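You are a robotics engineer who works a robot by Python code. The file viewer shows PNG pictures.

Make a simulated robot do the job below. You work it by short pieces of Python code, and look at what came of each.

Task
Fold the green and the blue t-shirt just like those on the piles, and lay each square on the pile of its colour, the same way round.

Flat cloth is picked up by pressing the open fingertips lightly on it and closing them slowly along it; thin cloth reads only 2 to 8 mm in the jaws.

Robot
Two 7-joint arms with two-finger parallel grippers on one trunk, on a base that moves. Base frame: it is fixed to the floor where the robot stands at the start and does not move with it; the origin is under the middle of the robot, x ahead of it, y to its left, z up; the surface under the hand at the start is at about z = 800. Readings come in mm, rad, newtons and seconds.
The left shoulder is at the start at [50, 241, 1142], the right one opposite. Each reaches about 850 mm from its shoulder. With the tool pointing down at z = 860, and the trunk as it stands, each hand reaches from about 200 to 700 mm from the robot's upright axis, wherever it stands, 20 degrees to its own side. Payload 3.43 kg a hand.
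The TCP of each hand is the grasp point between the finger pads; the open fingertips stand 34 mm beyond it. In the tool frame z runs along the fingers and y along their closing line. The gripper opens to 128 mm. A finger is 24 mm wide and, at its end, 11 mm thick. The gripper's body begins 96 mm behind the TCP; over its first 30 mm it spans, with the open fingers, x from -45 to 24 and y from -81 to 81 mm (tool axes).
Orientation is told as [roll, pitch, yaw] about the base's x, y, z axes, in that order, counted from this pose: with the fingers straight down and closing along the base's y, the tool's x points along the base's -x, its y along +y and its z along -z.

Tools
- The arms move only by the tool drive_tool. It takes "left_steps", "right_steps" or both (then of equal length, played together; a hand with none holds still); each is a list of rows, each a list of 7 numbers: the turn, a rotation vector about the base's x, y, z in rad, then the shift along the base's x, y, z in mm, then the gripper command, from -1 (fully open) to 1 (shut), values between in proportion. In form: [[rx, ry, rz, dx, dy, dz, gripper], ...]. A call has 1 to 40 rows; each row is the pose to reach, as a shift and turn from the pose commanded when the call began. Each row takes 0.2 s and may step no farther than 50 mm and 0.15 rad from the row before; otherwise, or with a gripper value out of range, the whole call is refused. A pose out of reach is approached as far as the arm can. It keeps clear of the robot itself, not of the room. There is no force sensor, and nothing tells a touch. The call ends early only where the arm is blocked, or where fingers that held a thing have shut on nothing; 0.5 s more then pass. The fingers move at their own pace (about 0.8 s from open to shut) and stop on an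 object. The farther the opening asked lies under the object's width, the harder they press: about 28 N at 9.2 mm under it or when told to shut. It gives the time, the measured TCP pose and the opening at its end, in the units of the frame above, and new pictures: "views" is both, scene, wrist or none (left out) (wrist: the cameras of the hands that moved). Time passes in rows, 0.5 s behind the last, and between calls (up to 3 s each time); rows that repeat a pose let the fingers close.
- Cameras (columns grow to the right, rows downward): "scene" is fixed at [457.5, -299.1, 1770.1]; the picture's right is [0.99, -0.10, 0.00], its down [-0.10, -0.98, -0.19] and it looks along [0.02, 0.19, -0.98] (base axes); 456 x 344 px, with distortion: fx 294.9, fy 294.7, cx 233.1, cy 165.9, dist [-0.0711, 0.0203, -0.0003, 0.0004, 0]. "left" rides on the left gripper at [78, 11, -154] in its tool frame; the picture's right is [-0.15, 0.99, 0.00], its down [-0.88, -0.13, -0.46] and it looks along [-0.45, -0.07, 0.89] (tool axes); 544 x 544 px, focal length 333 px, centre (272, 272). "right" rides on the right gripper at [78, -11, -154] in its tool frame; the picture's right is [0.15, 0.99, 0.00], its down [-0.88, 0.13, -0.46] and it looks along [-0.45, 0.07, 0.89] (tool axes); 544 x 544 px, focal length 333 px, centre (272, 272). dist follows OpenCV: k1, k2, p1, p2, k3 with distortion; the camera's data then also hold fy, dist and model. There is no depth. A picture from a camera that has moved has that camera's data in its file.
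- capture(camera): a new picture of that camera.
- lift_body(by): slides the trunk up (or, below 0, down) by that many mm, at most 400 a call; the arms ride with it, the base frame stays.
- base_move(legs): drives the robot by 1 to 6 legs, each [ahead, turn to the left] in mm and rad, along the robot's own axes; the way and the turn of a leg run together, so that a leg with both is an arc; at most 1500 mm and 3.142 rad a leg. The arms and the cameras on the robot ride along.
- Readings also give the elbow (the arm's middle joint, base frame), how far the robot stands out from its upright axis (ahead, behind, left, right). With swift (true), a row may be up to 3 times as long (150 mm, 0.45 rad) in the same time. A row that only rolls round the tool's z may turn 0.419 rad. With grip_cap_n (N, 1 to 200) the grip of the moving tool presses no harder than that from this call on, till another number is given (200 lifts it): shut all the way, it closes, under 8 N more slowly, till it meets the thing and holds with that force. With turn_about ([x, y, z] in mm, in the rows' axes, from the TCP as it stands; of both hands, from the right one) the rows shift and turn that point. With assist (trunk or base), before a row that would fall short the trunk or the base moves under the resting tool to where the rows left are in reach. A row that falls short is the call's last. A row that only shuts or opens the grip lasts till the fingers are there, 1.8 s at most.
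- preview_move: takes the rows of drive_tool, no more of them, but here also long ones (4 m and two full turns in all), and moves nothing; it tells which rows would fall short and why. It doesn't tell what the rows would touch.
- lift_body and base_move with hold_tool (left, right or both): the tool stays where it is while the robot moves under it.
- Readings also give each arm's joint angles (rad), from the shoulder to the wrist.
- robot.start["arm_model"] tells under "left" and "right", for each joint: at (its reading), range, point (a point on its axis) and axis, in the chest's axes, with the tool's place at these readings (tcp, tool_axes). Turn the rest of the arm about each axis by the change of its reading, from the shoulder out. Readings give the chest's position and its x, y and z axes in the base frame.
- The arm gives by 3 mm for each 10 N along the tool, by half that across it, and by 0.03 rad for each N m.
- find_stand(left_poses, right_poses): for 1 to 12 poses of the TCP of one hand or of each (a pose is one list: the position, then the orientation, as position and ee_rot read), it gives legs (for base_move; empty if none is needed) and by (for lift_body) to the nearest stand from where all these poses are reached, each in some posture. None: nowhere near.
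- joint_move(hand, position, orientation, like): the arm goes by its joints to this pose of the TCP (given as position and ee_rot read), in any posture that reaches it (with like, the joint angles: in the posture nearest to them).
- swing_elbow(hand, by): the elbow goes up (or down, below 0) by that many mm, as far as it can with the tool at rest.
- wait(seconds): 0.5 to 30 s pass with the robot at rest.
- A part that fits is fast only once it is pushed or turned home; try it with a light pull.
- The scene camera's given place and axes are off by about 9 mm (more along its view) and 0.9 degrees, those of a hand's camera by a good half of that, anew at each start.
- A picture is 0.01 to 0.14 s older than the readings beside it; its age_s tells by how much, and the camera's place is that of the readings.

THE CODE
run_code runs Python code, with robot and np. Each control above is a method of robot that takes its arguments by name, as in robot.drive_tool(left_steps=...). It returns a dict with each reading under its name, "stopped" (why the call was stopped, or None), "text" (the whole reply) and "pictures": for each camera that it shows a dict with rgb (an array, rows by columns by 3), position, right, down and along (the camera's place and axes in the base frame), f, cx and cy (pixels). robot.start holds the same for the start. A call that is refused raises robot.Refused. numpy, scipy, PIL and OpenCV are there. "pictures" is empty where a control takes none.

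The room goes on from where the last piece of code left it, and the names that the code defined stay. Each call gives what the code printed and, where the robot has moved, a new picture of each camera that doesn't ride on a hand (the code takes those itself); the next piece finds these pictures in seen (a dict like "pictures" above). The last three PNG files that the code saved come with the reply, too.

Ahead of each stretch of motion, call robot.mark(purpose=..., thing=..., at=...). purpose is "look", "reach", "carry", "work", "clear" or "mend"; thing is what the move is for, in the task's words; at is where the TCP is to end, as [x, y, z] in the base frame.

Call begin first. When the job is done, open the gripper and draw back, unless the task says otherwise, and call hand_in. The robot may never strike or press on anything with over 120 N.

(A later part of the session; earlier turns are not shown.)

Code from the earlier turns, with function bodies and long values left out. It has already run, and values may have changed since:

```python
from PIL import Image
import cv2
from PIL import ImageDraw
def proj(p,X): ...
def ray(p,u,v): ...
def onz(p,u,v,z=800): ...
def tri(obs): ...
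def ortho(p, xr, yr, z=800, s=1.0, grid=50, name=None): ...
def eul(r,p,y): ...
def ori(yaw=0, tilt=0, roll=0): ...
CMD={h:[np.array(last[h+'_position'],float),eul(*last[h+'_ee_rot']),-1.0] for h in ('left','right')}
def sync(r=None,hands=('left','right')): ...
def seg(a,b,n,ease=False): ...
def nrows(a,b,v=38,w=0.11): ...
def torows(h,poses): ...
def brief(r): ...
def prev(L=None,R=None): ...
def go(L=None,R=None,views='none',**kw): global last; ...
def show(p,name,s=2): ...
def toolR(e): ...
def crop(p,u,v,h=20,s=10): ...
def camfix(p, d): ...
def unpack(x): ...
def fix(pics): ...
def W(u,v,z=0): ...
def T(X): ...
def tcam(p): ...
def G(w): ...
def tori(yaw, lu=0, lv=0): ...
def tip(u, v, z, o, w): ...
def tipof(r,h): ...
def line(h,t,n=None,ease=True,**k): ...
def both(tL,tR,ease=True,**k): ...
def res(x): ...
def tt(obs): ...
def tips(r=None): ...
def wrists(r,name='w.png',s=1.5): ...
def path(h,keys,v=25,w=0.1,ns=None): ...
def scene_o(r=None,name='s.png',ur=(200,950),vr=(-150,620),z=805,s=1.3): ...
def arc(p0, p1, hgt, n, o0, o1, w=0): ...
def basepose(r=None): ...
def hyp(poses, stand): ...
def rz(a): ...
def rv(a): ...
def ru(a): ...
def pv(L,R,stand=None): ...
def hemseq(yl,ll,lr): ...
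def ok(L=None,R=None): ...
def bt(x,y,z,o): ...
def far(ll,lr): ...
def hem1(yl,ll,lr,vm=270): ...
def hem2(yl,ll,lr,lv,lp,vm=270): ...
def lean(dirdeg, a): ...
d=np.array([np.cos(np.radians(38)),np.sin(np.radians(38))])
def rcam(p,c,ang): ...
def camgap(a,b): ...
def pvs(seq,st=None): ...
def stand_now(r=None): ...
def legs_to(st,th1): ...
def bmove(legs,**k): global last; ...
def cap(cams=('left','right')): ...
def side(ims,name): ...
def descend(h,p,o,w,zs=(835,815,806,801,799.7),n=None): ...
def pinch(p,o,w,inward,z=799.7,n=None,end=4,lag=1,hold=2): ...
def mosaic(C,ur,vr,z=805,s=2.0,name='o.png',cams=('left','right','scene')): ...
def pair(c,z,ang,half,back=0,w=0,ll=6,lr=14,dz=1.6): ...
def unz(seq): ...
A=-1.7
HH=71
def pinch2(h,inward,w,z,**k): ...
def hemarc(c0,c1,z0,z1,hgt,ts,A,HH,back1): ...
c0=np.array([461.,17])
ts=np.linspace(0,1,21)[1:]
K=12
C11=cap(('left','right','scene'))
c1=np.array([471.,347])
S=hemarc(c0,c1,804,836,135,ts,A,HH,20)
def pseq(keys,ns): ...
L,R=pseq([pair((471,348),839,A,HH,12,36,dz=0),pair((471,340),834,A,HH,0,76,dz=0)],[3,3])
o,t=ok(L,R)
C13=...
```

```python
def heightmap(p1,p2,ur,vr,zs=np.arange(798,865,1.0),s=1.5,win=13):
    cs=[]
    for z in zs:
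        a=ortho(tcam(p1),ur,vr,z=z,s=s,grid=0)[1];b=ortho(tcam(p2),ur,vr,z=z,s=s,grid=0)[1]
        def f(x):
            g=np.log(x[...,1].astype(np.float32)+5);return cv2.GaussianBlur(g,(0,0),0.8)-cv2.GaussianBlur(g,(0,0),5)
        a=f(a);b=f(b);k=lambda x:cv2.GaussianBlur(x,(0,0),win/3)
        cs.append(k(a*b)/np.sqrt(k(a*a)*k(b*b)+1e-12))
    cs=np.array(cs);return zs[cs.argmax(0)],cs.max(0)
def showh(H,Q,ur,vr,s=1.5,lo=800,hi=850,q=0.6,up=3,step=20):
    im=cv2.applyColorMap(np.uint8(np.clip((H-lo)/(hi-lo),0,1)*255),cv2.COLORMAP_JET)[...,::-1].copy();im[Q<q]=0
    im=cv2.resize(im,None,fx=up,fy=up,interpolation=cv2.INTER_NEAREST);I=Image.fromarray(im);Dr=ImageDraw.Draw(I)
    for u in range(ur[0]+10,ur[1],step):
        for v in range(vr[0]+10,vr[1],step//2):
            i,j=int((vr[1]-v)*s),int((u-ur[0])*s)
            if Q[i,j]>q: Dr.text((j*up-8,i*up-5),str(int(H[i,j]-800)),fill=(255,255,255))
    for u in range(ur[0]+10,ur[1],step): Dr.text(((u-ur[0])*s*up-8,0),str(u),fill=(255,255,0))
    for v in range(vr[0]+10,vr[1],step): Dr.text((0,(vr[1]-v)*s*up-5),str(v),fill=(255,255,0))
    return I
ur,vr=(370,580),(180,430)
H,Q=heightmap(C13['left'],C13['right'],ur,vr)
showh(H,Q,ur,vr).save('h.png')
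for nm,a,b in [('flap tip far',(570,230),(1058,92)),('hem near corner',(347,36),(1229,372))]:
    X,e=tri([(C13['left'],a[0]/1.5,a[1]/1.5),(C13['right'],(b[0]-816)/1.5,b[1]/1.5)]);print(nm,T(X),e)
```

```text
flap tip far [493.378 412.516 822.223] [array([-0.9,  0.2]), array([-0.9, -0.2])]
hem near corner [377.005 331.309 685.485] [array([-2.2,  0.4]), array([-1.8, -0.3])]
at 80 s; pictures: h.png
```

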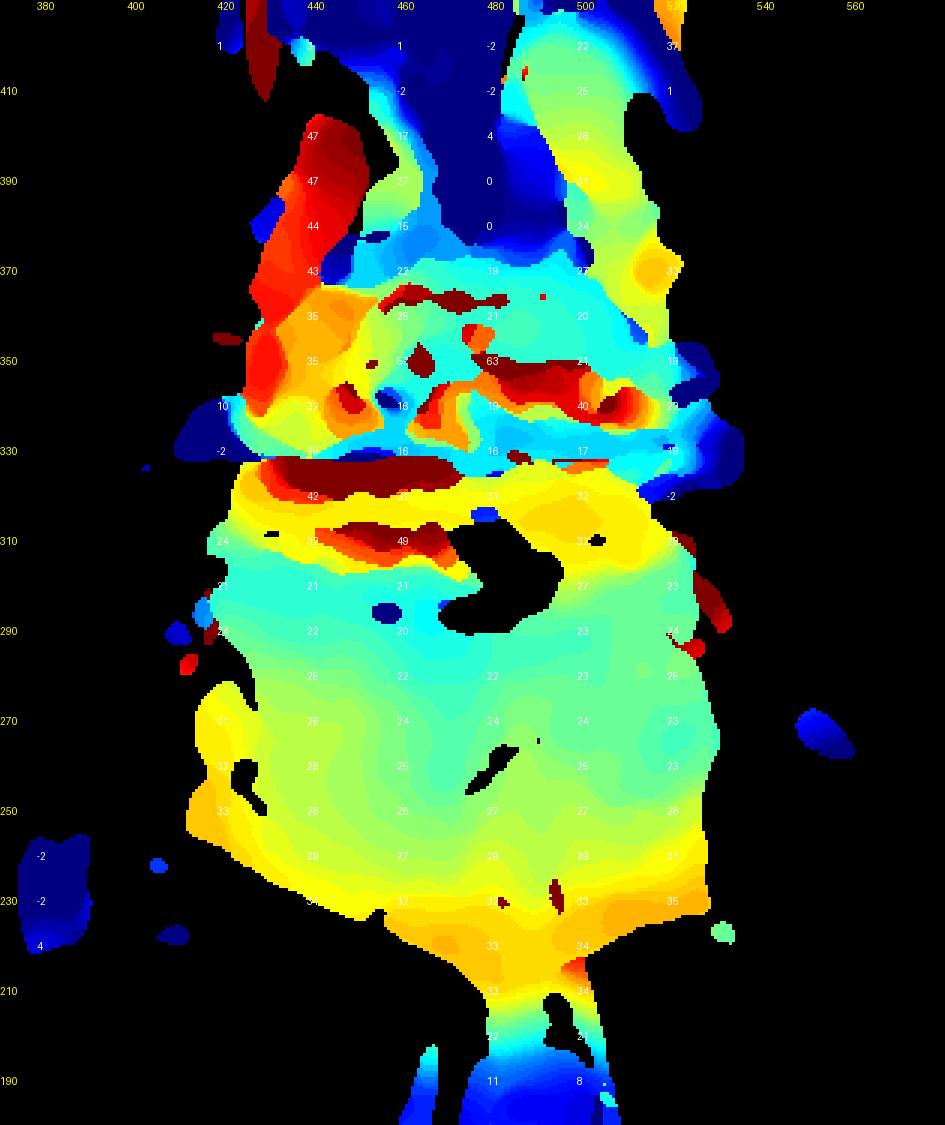

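```python
robot.mark(purpose='work',thing='green t-shirt, smooth the hem',at=list(pair((474,440),818,A,HH)[0][0]))
L,R=pseq([pair((471,358),822,A,HH,0,76,dz=1),pair((473,410),819,A,HH,0,76,dz=1),pair((474,440),817,A,HH,0,50,dz=1),pair((474,440),850,A,HH,0,50,dz=1),pair((471,330),885,A,HH,0,50,dz=1)],[2,4,3,2,4])
o,t=ok(L,R);print(t)
if o:
    r=go(L,R,views='both');tips();wrists(r);C14=fix(r['pictures']);mosaic(C14,(340,600),(120,450),z=820,s=2)
```

```text
every row is in reach
t 83.6 stopped None
  left [578.2, 265.4, 919.2] [ 0.   6.  -7.9] w 50.0 q [1.604, 0.182, -1.588, 1.292, -1.449, 1.627, -2.154] el [455.0, 524.0, 1154.0]
  right [426.3, 287.3, 919.5] [  0.   13.8 171.9] w 48.8 q [1.721, 0.059, -1.669, 1.983, -1.682, 1.541, 2.054] el [447.0, 7.0, 1189.0]
  base [90.7, 252.1, -0.015] chest [92.7, 251.8, 1144.1] [-312.0, 89.0]
left tip [541.8 327.7 885.4] cmd [542.  327.9 885. ] w 50.0
right tip [400.1 332.3 886.5] cmd [400.  332.1 886. ] w 48.8
at 84 s; pictures: scene, w.png, o.png
```

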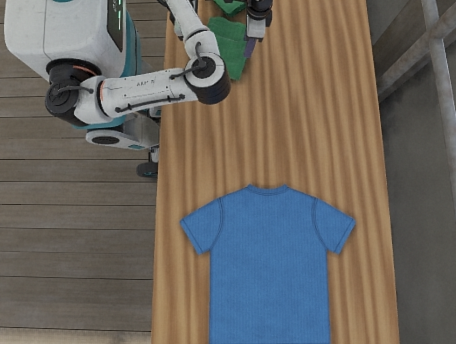

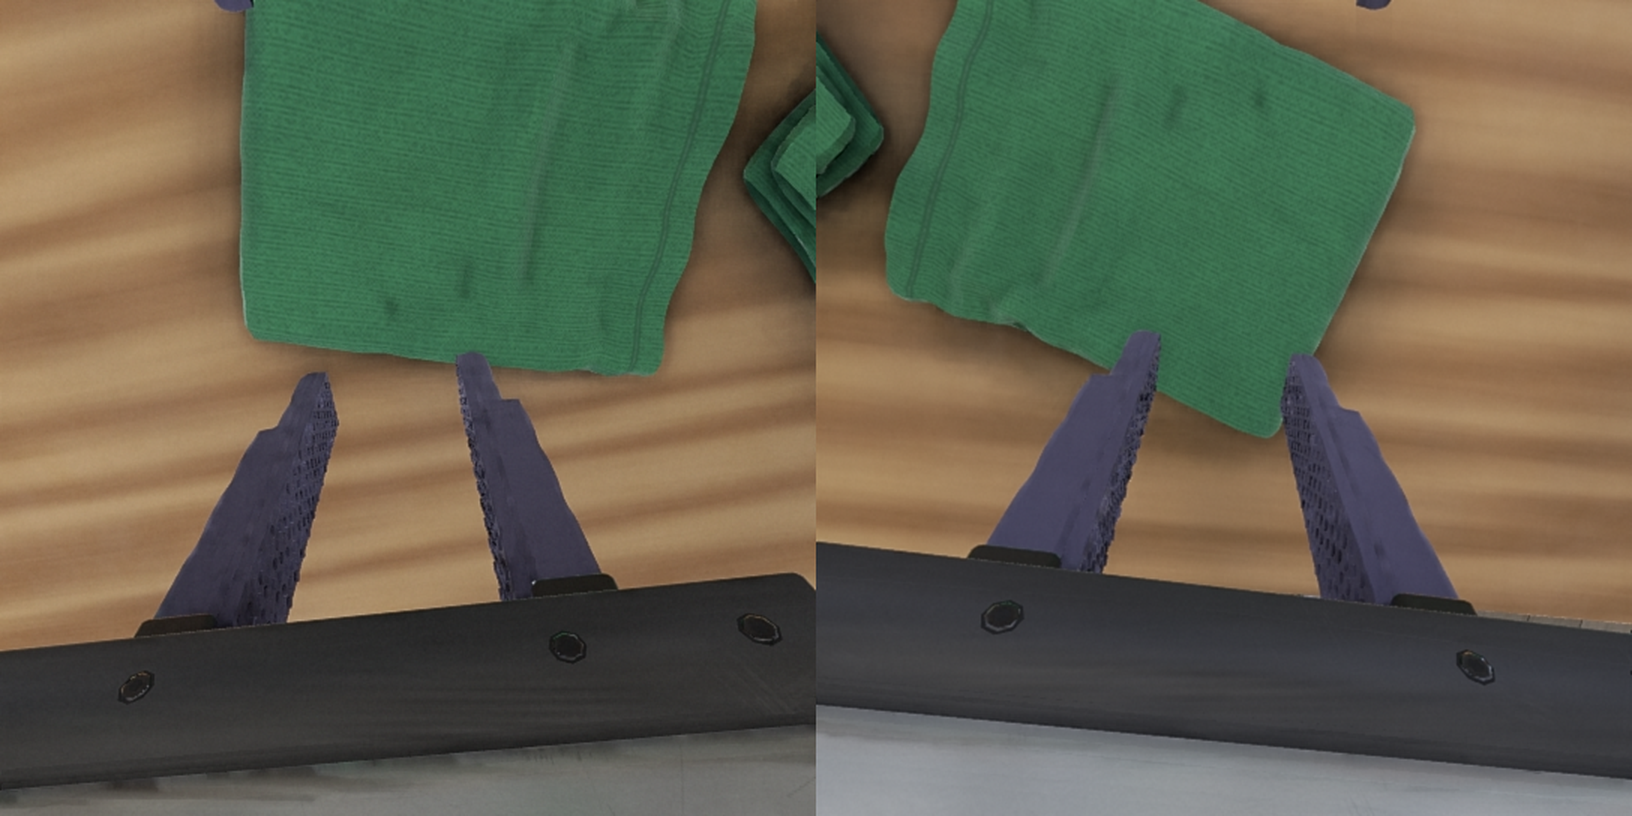

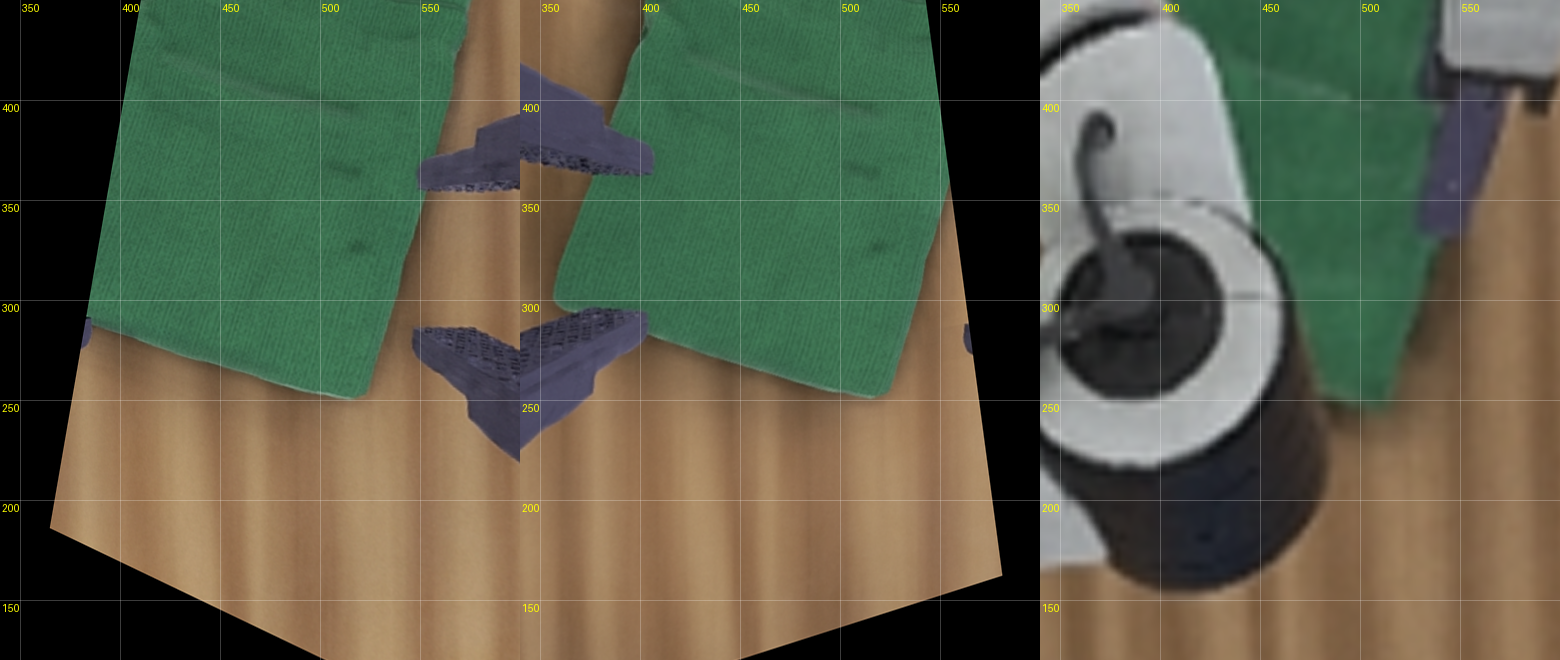

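```python
mosaic(C14,(330,630),(220,560),z=820,s=2.5,cams=('left','right'))
ur,vr=(350,600),(230,540)
H,Q=heightmap(C14['left'],C14['right'],ur,vr,s=1.3)
showh(H,Q,ur,vr,s=1.3).save('h.png')
```

```text
at 84 s; pictures: o.png, h.png
```

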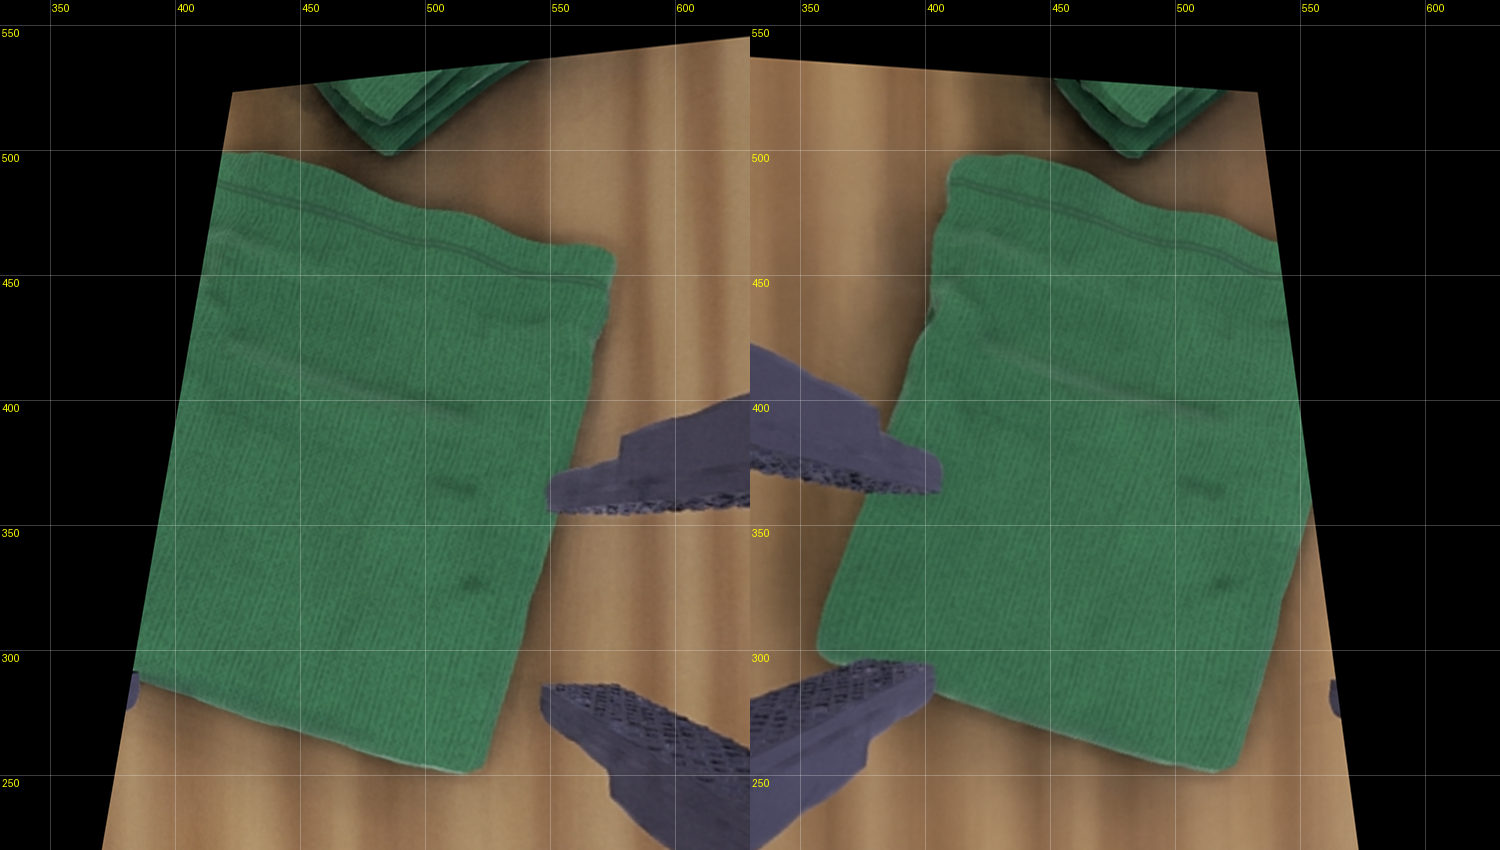

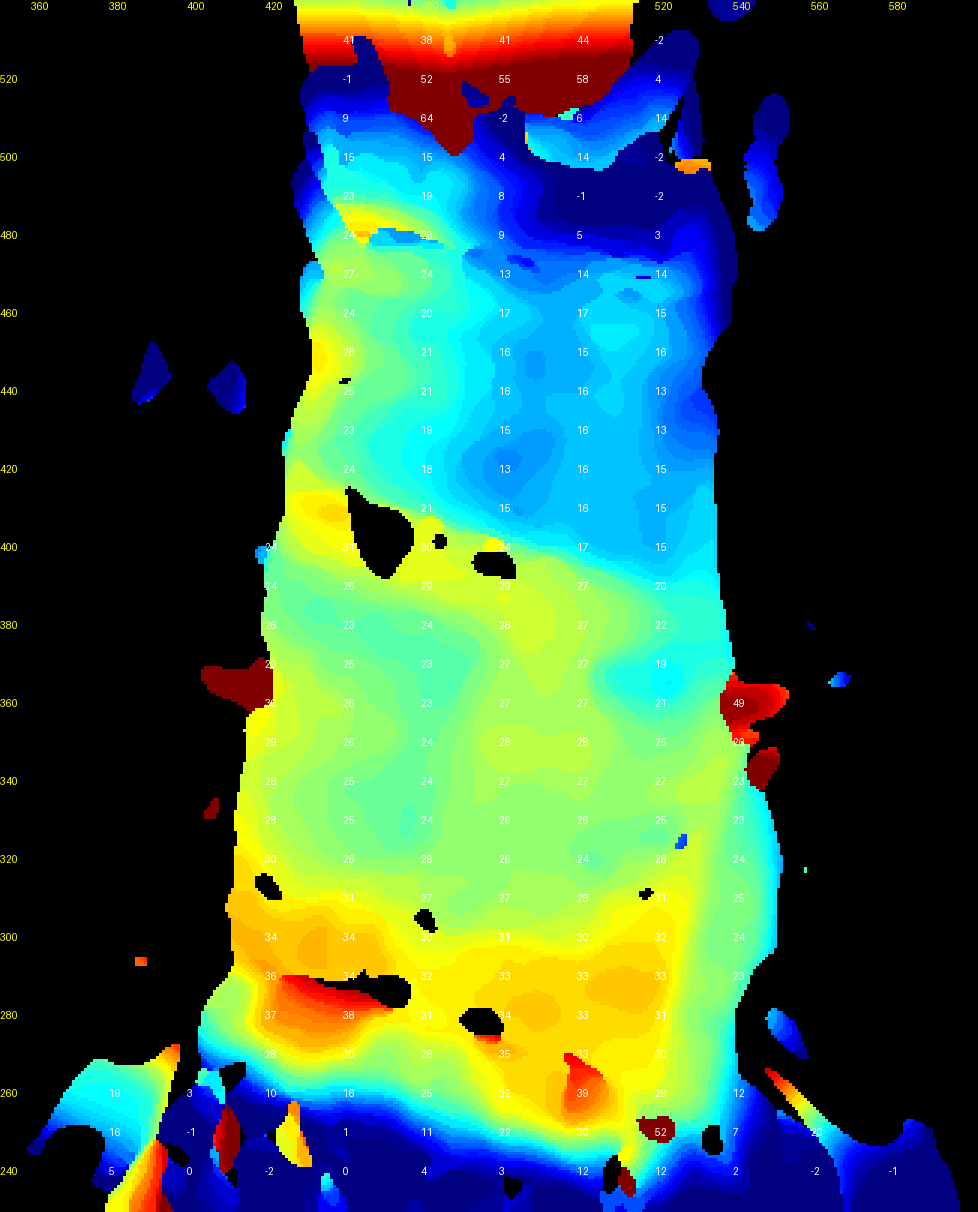

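```python
def pair(c,z,ang,half=63,back=0,w=0,ll=12,lr=12,dz=0):
    n=np.array([np.cos(np.radians(ang)),np.sin(np.radians(ang))]);c=np.array(c,float)
    oL_=lean(ang+90,back)*lean(ang,ll)*tori(ang);oR_=lean(ang+90,back)*lean(ang+180,lr)*tori(-180+ang)
    return tip(*(c+half*n),z,oL_,w),tip(*(c-half*n),z+dz,oR_,w)
A=-15.5;a=np.array([-np.sin(np.radians(A)),np.cos(np.radians(A))]);cf=np.array([440,271.5])
cp=cf+8*a
seq=[pair(cp,855,A,back=-8,w=44),pair(cp,807,A,back=-8,w=44),pair(cp+18*a,810,A,back=-8),pair(cp+50*a,930,A,back=0),pair(cp+95*a,1060,A+8,back=0)]
print(camgap(*seq[0]));pvs(seq)
PC=np.array([509,634.])
s=stand_now()
def rot_about(c,p,deg):
    t=np.radians(deg);M=np.array([[np.cos(t),-np.sin(t)],[np.sin(t),np.cos(t)]]);return c+M@(np.asarray(p)-c)
for hd in (28,33,38):
    c1=rot_about(s[:2],cp+95*a,hd-s[2]);A1=A+8+hd-s[2]
    seq=[pair(c1,1060,A1),pair((c1+PC+130*d)/2,1060,(A1+128)/2+10,back=12),pair(PC+130*d,1045,128,back=32),pair(PC+70*d,1000,128,back=35),pair(PC-10*d,930,128,back=42),pair(PC-83*d,853,128,back=50),pair(PC-140*d,880,128,back=45),pair(PC-150*d,960,128,back=20)]
    print(hd,c1,A1);pvs(seq,(s[0],s[1],hd))
```

```text
51.58377003300371
every row is in reach
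28 [394.401 517.575] 15.025533584617847
left hand would fall short: row 6, 7, 8 (row 6: joint 5 at its end (1 is at the shoulder); short by 9.0 mm and 0.017 rad; another posture of the arm reaches the last pose; with assist the robot looks for a place from which the rows are in reach)
33 [370.738 545.538] 20.025533584617847
left hand would fall short: row 7 (row 7: joint 4 at its end (1 is at the shoulder); short by 10.0 mm and 0.017 rad; another posture of the arm reaches the last pose; with assist the robot looks for a place from which the rows are in reach)
38 [344.727 571.333] 25.025533584617847
every row is in reach
at 84 s; pictures: scene
```

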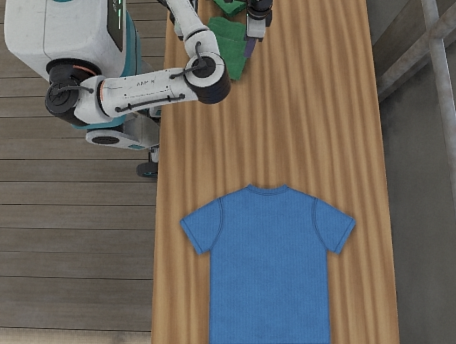

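```python
L,R=pseq([pair(cp,858,A,back=-8,w=44)]+[pair(cp,z,A,back=-8,w=44) for z in (842,828,818,812,808)],[4,1,1,1,1,1])
o,t=ok(L,R);print(t,min(camgap(x,y) for x,y in zip(L,R)))
if o:
    robot.mark(purpose='reach',thing='folded green t-shirt, fold edge',at=list(L[-1][0]))
    r=go(L,R,views='both');tips();wrists(r)
```

```text
every row is in reach 51.324367728514474
t 86.0 stopped None
  left [533.5, 198.8, 841.9] [  8.1  11.9 -20. ] w 44.0 q [1.496, -0.143, -1.714, 1.061, -1.504, 1.662, -2.283] el [448.0, 423.0, 1116.0]
  right [403.3, 250.6, 841.8] [ -8.2  11.7 156.4] w 43.2 q [1.578, 0.197, -1.834, 2.183, -1.965, 1.41, 2.429] el [446.0, -37.0, 1138.0]
  base [90.7, 252.1, -0.015] chest [92.5, 251.5, 1141.4] [-312.0, 89.0]
left tip [502.7 262.7 809. ] cmd [502.8 262.4 808. ] w 44.0
right tip [381.1 296.2 808.8] cmd [381.4 296.  808. ] w 43.2
at 86 s; pictures: scene, w.png
```

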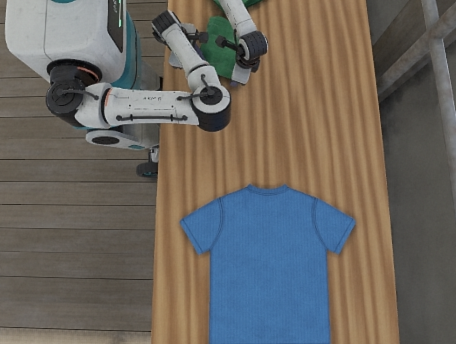

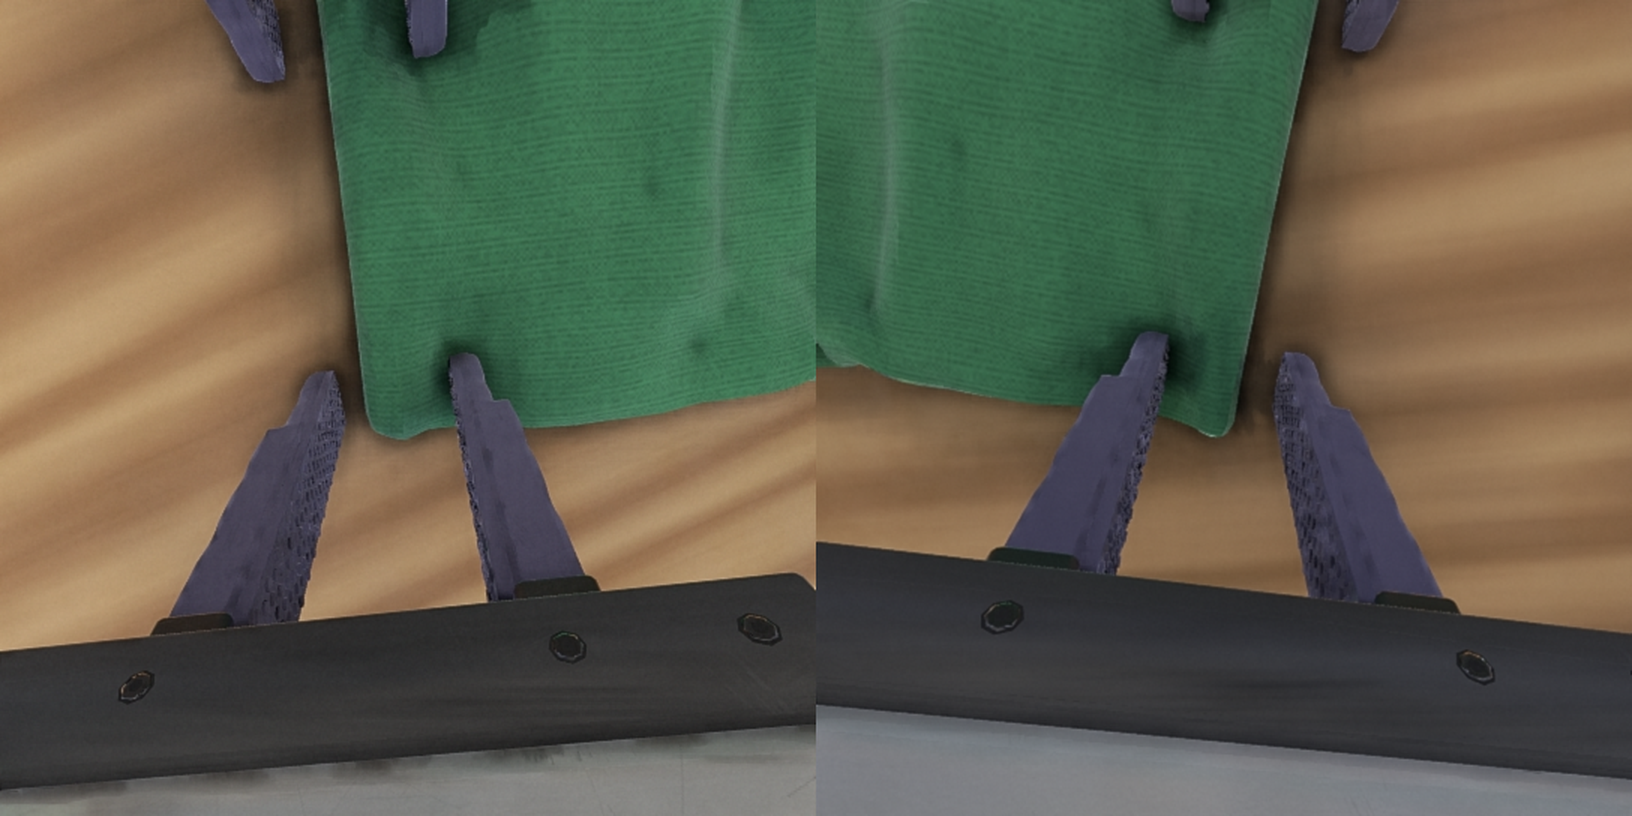

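```python
def pinchpair(cp,a,A,w0,wend,z0,z1,back,**k):
    n=int((w0-wend)//3.3);ws=list(np.linspace(w0,wend,n+1)[1:]);wl=[w0]+ws+[wend]*2;out=[]
    for i in range(n+3):
        f=(w0-wl[i])/(w0-wend)
        out.append(pair(cp+a*(w0-wl[i])/2,z0+(z1-z0)*f,A,back=back,w=ws[i] if i<n else 0,**k))
    return out
robot.mark(purpose='work',thing='folded green t-shirt, pinch the fold edge',at=list(CMD['left'][0]))
r=go(*unz(pinchpair(cp,a,A,44,10,807.3,809,-8)),views='both');tips();wrists(r)
```

```text
t 88.8 stopped None
  left [538.9, 213.6, 843.8] [  8.4  11.8 -20.2] w 8.0 q [1.503, -0.101, -1.716, 1.098, -1.508, 1.662, -2.293] el [451.0, 436.0, 1118.0]
  right [410.2, 265.7, 844.3] [ -8.1  11.9 156.2] w 7.2 q [1.574, 0.154, -1.815, 2.122, -1.946, 1.419, 2.412] el [448.0, -23.0, 1137.0]
  base [90.7, 252.1, -0.015] chest [92.1, 251.3, 1141.4] [-312.0, 89.0]
left tip [506.6 278.2 810.9] cmd [507.4 278.8 809. ] w 8.0
right tip [386.4 311.8 811.4] cmd [386.  312.4 809. ] w 7.2
at 89 s; pictures: scene, w.png
```

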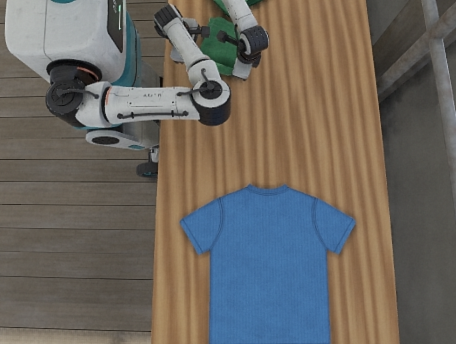

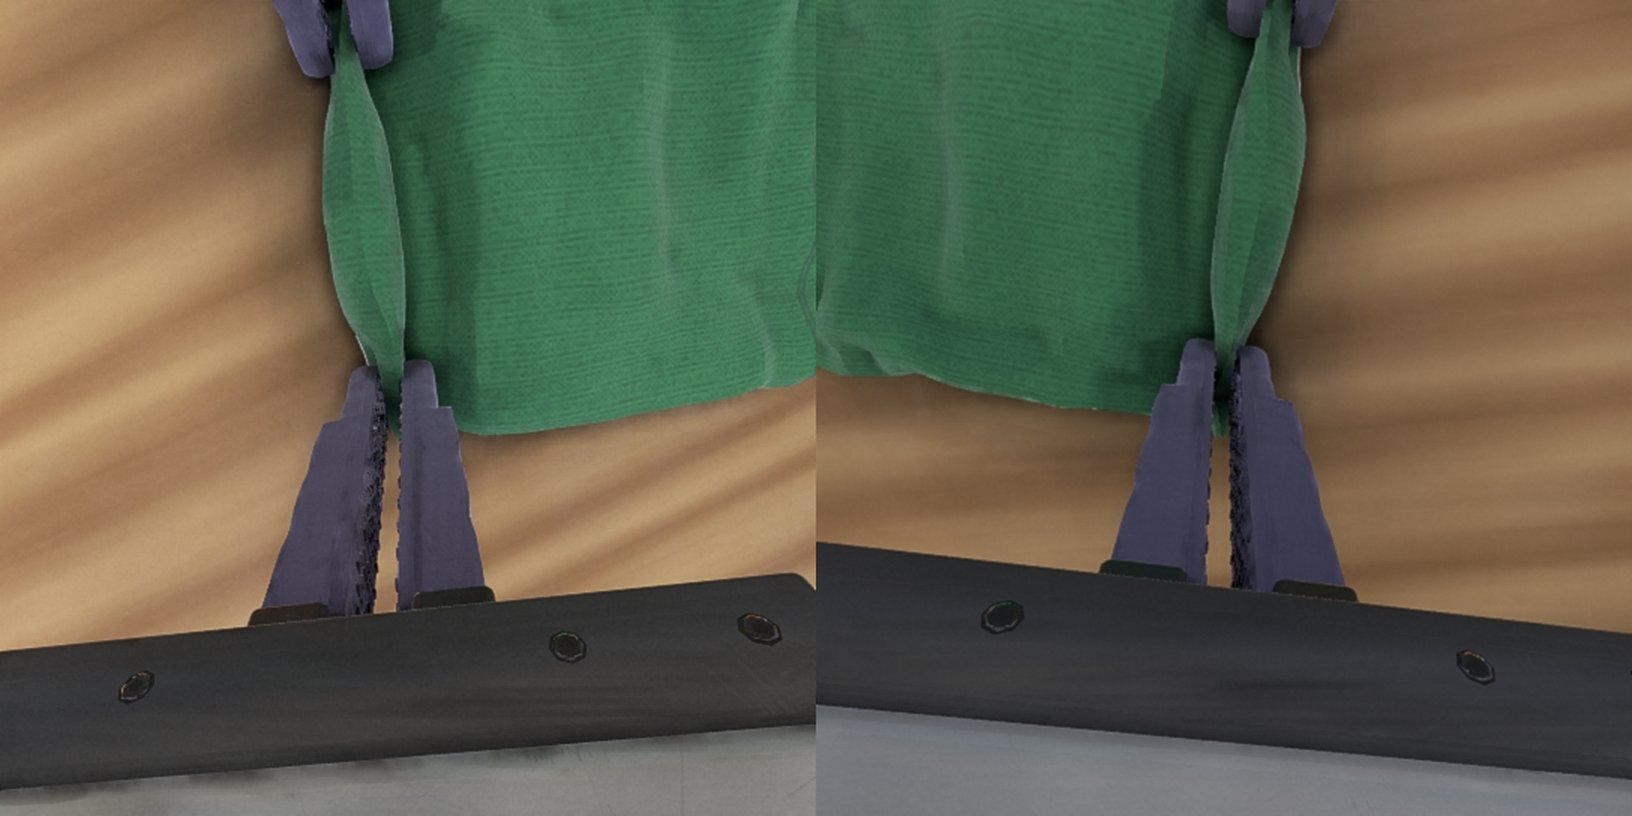

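```python
robot.mark(purpose='carry',thing='folded green t-shirt, to the green pile',at=list(pair(PC-83*d,853,128,back=50)[0][0]))
L,R=pseq([pair(cp+19*a,825,A,back=-10),pair(cp+45*a,900,A,back=-12),pair(cp+85*a,985,A,back=-6),pair(cp+95*a,1060,A+8,back=0)],[2,4,4,4])
o,t=ok(L,R);print(t,min(camgap(x,y) for x,y in zip(L,R)))
if o:
    r=go(L,R,views='both');tips();wrists(r);show(r['pictures']['scene'],'s.png',3)
```

```text
every row is in reach 51.24280494511019
t 92.2 stopped None
  left [573.9, 300.5, 1093.3] [  0.  12. -14.] w 7.2 q [2.007, 0.143, -1.702, 1.045, -1.026, 1.892, -2.429] el [429.0, 512.0, 1269.0]
  right [437.3, 333.6, 1093.3] [  0.2  12.  166.2] w 7.2 q [2.059, -0.073, -1.422, 1.58, -1.278, 1.738, 1.913] el [410.0, 48.0, 1287.0]
  base [90.7, 252.1, -0.015] chest [92.9, 251.5, 1140.5] [-312.0, 89.0]
left tip [ 530.3  362.9 1060. ] cmd [ 530.   362.5 1060. ] w 7.2
right tip [ 404.8  378.8 1060. ] cmd [ 405.1  379.  1060. ] w 7.2
at 92 s; pictures: scene, w.png, s.png
```

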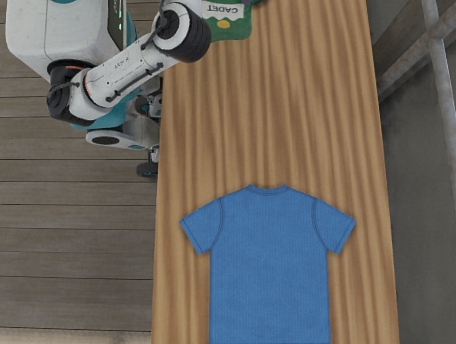

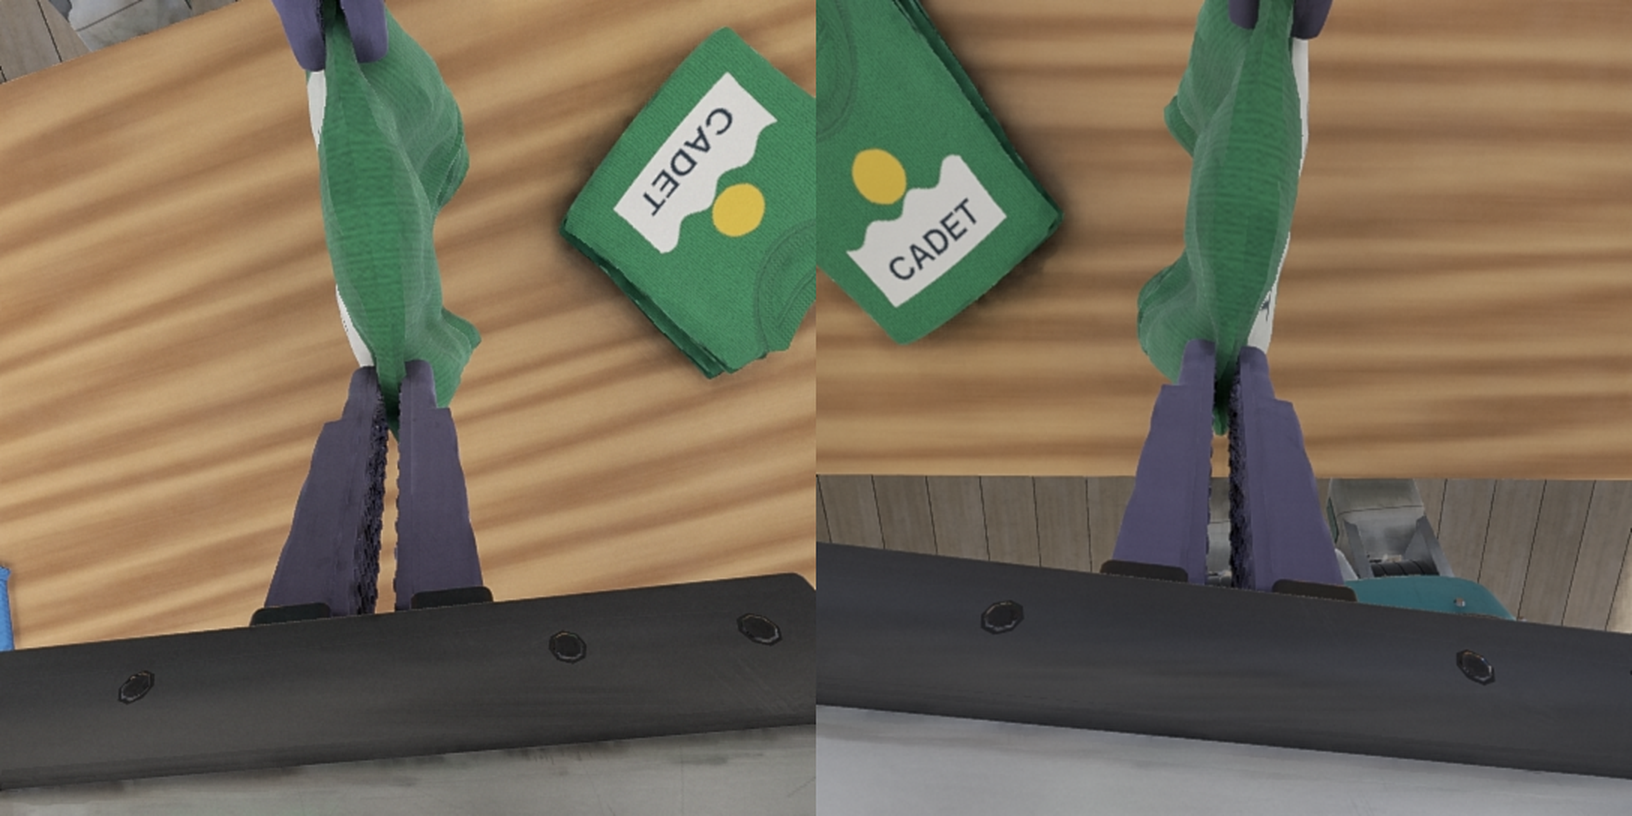

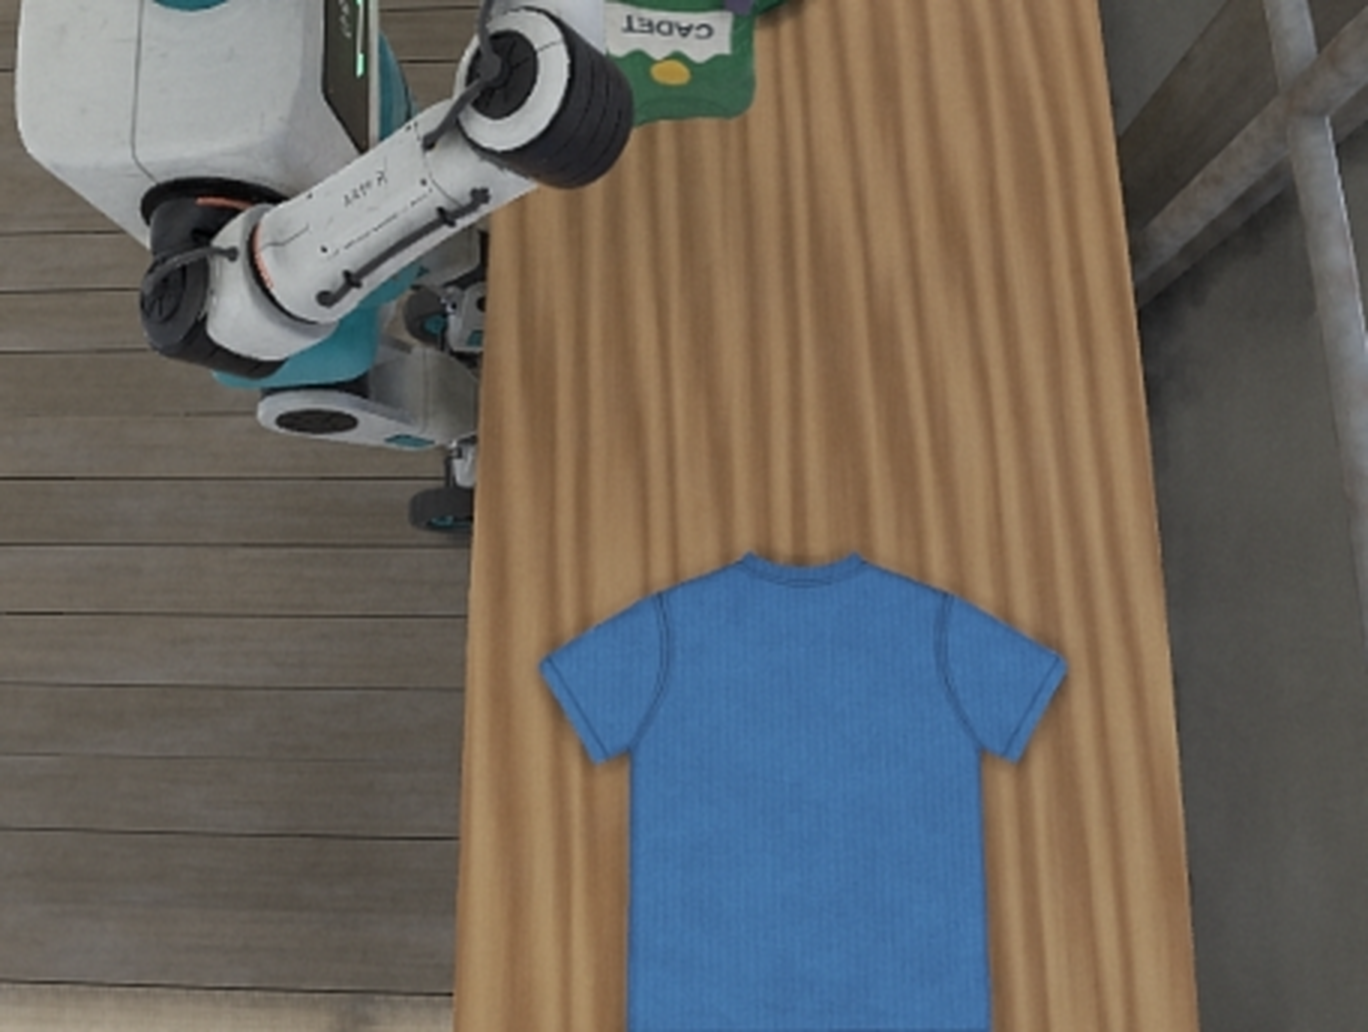

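```python
C15=fix(r['pictures'])
Image.fromarray(np.hstack([crop(C15['left'],270,150,130,3),crop(C15['right'],270,150,130,3)])).save('z.png')
for nm,p,q in [('hem far flare',(479,334),(1166,106)),('hem near flare',(467,150),(1139,315)),('dot',(738,210),(879,177))]:
    X,e=tri([(C15['left'],p[0]/1.5,p[1]/1.5),(C15['right'],(q[0]-816)/1.5,q[1]/1.5)]);print(nm,T(X),e)
def onplane(p,u,v,P0,n):
    dd=ray(p,u,v);return p['position']+dd*((P0-p['position'])@n)/(dd@n)
n=W(-np.sin(np.radians(-7.5)),np.cos(np.radians(-7.5)));P0=W(467,371)-12*n
for uv in [(745,112),(680,120),(670,72),(730,52),(733,12)]: print(uv,T(onplane(C15['scene'],uv[0]/3,uv[1]/3,P0,n)))
side([ortho(rcam(C15[k],PC,38),(-150,150),(-130,130),z=832,s=2.2)[0] for k in ('left','right')],'o.png')
```

```text
hem far flare [535.213 410.164 922.738] [array([-1. ,  0.2]), array([-1.1, -0.2])]
hem near flare [406.625 441.804 828.718] [array([-1.2,  0.3]), array([-1.1, -0.1])]
dot [506.495 631.468 836.867] [array([-1.6,  0.3]), array([-1.7, -0.2])]
(745, 112) [542.115 349.007 910.786]
(680, 120) [471.53  358.3   882.473]
(670, 72) [462.584 359.478 962.487]
(730, 52) [ 522.472  351.593 1003.202]
(733, 12) [ 523.168  351.502 1057.999]
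at 92 s; pictures: z.png, o.png
```

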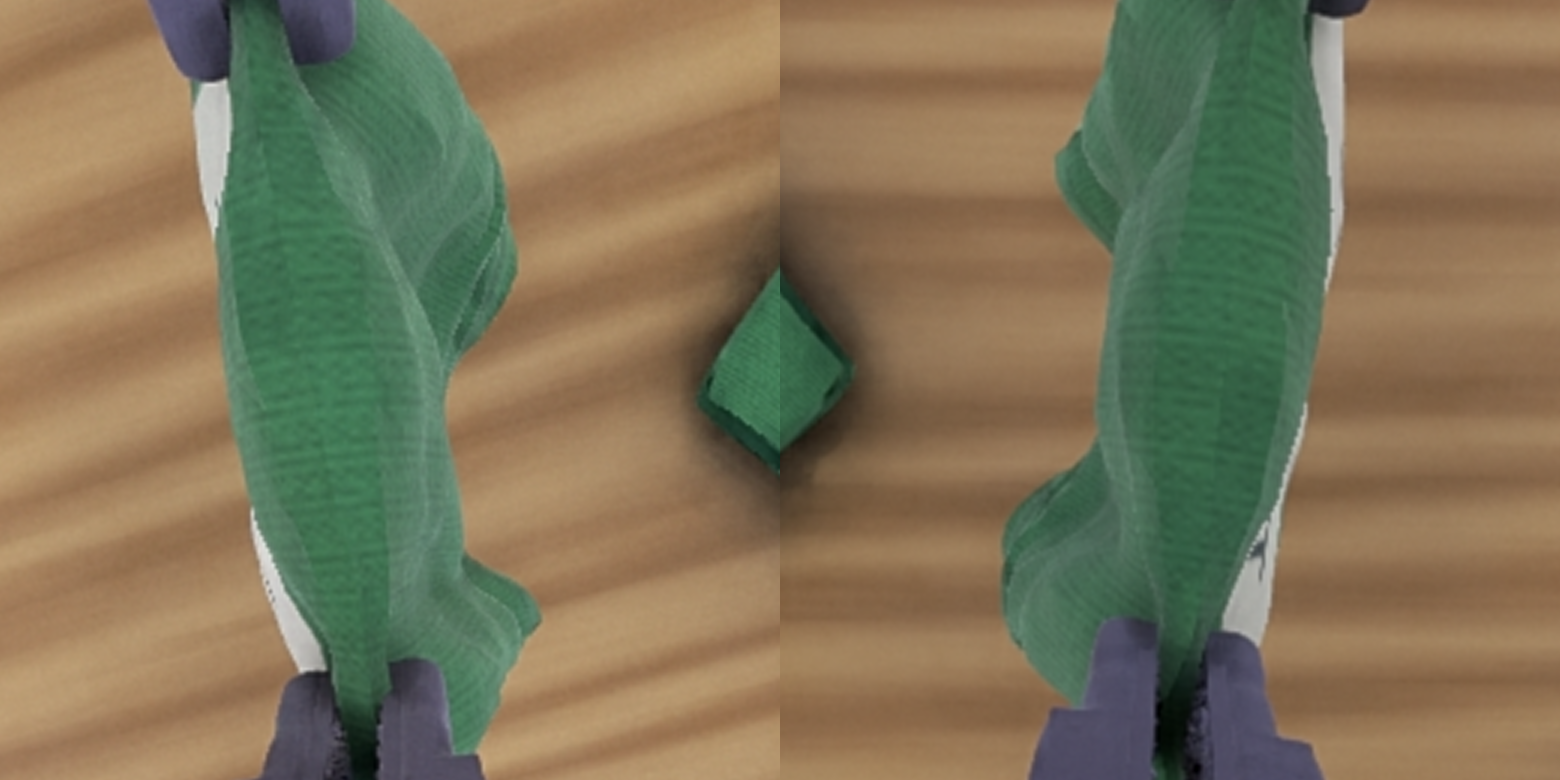

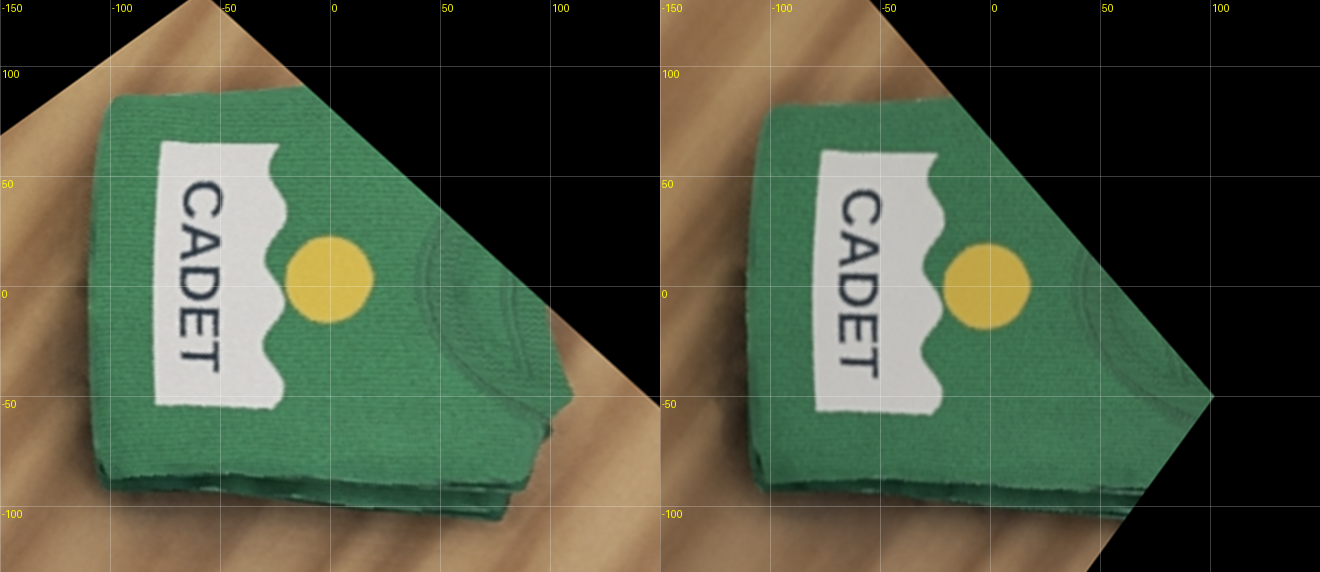

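```python
def spl(keys,n):
    # keys: rows of numbers, smooth curve through them, n samples evenly by length
    from scipy.interpolate import PchipInterpolator
    K=np.array(keys,float);wt=np.array([1,1,1,2.2,2.2]+[0]*(K.shape[1]-5))
    t=np.r_[0,np.cumsum(np.linalg.norm(np.diff(K*wt,axis=0),axis=1))];f=PchipInterpolator(t,K)
    x=np.linspace(0,1,n+1)[1:];x=0.6*x+0.4*(0.5-0.5*np.cos(np.pi*x))
    return f(x*t[-1])
def k2p(rows,**k): return [pair(r_[:2],r_[2],r_[3],back=r_[4],**k) for r_ in rows]
def carry_keys(c1,A1):
    return [[*c1,1060,A1,0],[*((c1+PC+150*d)/2),1065,(A1+128)/2+12,14],[*(PC+150*d),1045,128,36]]
def lay_keys(PC,d,ang,s_end,s_fin,top,Lh):
    k=Lh/188
    return [[*(PC+(s_end+45)*d),top+Lh+22,ang,36],[*(PC+(s_end+40)*d),top+Lh-10,ang,36],[*(PC+(s_end-5)*d),top+Lh-11,ang,36],[*(PC+(s_end-52*k)*d),top+155*k,ang,37],[*(PC+(s_end-92*k)*d),top+125*k,ang,39],[*(PC+(s_end-148*k)*d),top+70*k,ang,44],[*(PC+s_fin*d),top+19,ang,48]]
s=stand_now()
for hd in (36,39):
    c1=rot_about(s[:2],cp+95*a,hd-s[2]);A1=A+8+hd-s[2]
    S=k2p(spl(carry_keys(c1,A1),10))+k2p(spl(lay_keys(PC,d,128,105,-83,835,188),16))+[pair(PC-135*d,865,128,back=42),pair(PC-140*d,960,128,back=15)]
    print(hd);pvs(S,(s[0],s[1],hd))
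```

```text
36
every row is in reach
39
every row is in reach
at 94 s; pictures: scene
```

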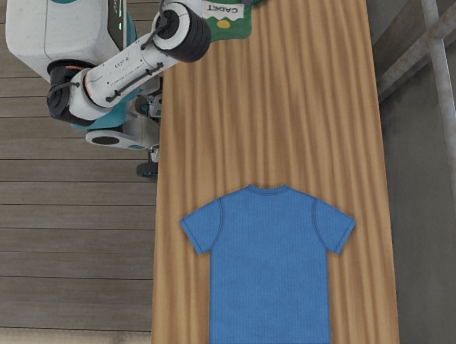

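```python
r=bmove([[0,float(np.radians(37-stand_now()[2]))]]);tips()
def cur_pair():
    l=T(CMD['left'][0]-CMD['left'][1].apply([0,0,34]));r_=T(CMD['right'][0]-CMD['right'][1].apply([0,0,34]))
    return (l+r_)/2,np.degrees(np.arctan2(*(l-r_)[1::-1])),np.linalg.norm(l-r_)
c1,A1,gap=cur_pair();print(c1,A1,gap)
S=k2p(spl(carry_keys(c1[:2],A1),22))
L,R=unz(S);o,t=ok(L,R);print(t)
rows=np.array(torows('left',L));print(np.linalg.norm(np.diff(rows[:,3:6],axis=0),axis=1).max(),max((L[i+1][1]*L[i][1].inv()).magnitude() for i in range(len(L)-1)))
if o and not r['stopped']:
    r=go(L,R,views='both');tips();wrists(r);C16=fix(r['pictures'])
```

```text
t 99.5 stopped stopped in leg 1: the robot was blocked (the scanner: something stands in the base's way); the commanded pose is now the measured one
  left [491.1, 524.7, 1093.4] [-0.2 12.  14.8] w 7.2 q [2.005, 0.147, -1.698, 1.049, -1.025, 1.89, -2.426] el [262.0, 642.0, 1268.0]
  right [355.7, 489.0, 1092.9] [   0.1   12.1 -165.2] w 6.8 q [2.058, -0.075, -1.424, 1.58, -1.279, 1.738, 1.915] el [469.0, 226.0, 1287.0]
  base [88.7, 251.8, 0.484] chest [92.7, 251.5, 1140.5] [-312.0, 89.0]
stand [ 60.4 260.   34.1]
clock: 99.5
left_position: [491.1, 524.7, 1093.4]
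left_ee_rot: [-0.004, 0.209, 0.258]
left_grip_width: 7.2
left_joint angles: [2.005, 0.147, -1.698, 1.049, -1.025, 1.89, -2.426]
left_elbow: [262.0, 642.0, 1268.0]
right_position: [355.7, 489.0, 1092.9]
right_ee_rot: [0.002, 0.211, -2.883]
right_grip_width: 6.8
right_joint angles: [2.058, -0.075, -1.424, 1.58, -1.279, 1.738, 1.915]
right_elbow: [469.0, 226.0, 1287.0]
trunk travel left (down, up): [-312.0, 89.0]
robot x, y, heading: [88.7, 251.8, 0.484]
stands out: [580.0, 280.0, 330.0, 300.0]
chest position: [92.7, 251.5, 1140.5]
chest axes: [[0.8848, 0.4659, 0.0], [-0.4659, 0.8848, 0.0], [0.0, 0.0, 1.0]]
stopped in leg 1: the robot was blocked (the scanner: something stands in the base's way); the commanded pose is now the measured one
left tip [ 423.7  573.  1060.1] cmd [ 423.7  573.  1060.1] w 7.2
right tip [ 306.2  527.8 1059.7] cmd [ 306.2  527.8 1059.7] w 6.8
[ 364.966  550.385 1059.897] 21.070346487614295 125.85306018649725
every row is in reach
13.86213523396095 0.11328211780136901
at 100 s; pictures: scene
```

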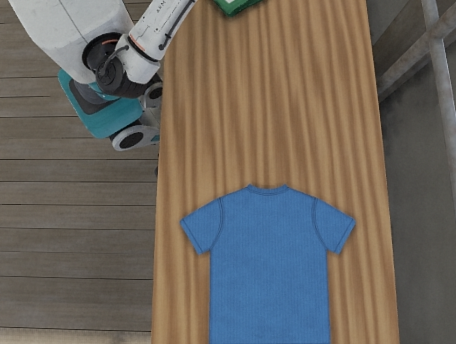

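```python
S1_=k2p(spl(carry_keys(c1[:2],A1),20));S2_=k2p(spl(lay_keys(PC,d,128,105,-83,835,188),16))
o,t=ok(*unz(S1_+S2_+[pair(PC-130*d,862,128,back=38),pair(PC-135*d,960,128,back=15)]));print(t)
if ok(*unz(S1_+S2_))[0]:
    r=go(*unz(S1_),views='both');tips();wrists(r);C16=fix(r['pictures'])
```

```text
every row is in reach
t 107.3 stopped None
  left [649.9, 701.3, 1071.8] [-36.7   9.7 114.3] w 6.8 q [2.011, 0.419, -1.969, 1.169, -1.408, 0.942, -0.813] el [210.0, 709.0, 1257.0]
  right [723.7, 582.7, 1072.1] [ 36.7   9.7 -51.3] w 6.4 q [1.752, 0.087, -1.482, 0.841, -1.738, 1.152, -0.909] el [523.0, 197.0, 1198.0]
  base [88.7, 251.8, 0.484] chest [92.8, 251.4, 1140.3] [-312.0, 89.0]
left tip [ 588.4  775.1 1044.9] cmd [ 588.4  776.  1045. ] w 6.8
right tip [ 666.1  676.6 1045.2] cmd [ 666.   676.7 1045. ] w 6.4
at 107 s; pictures: scene, w.png
```

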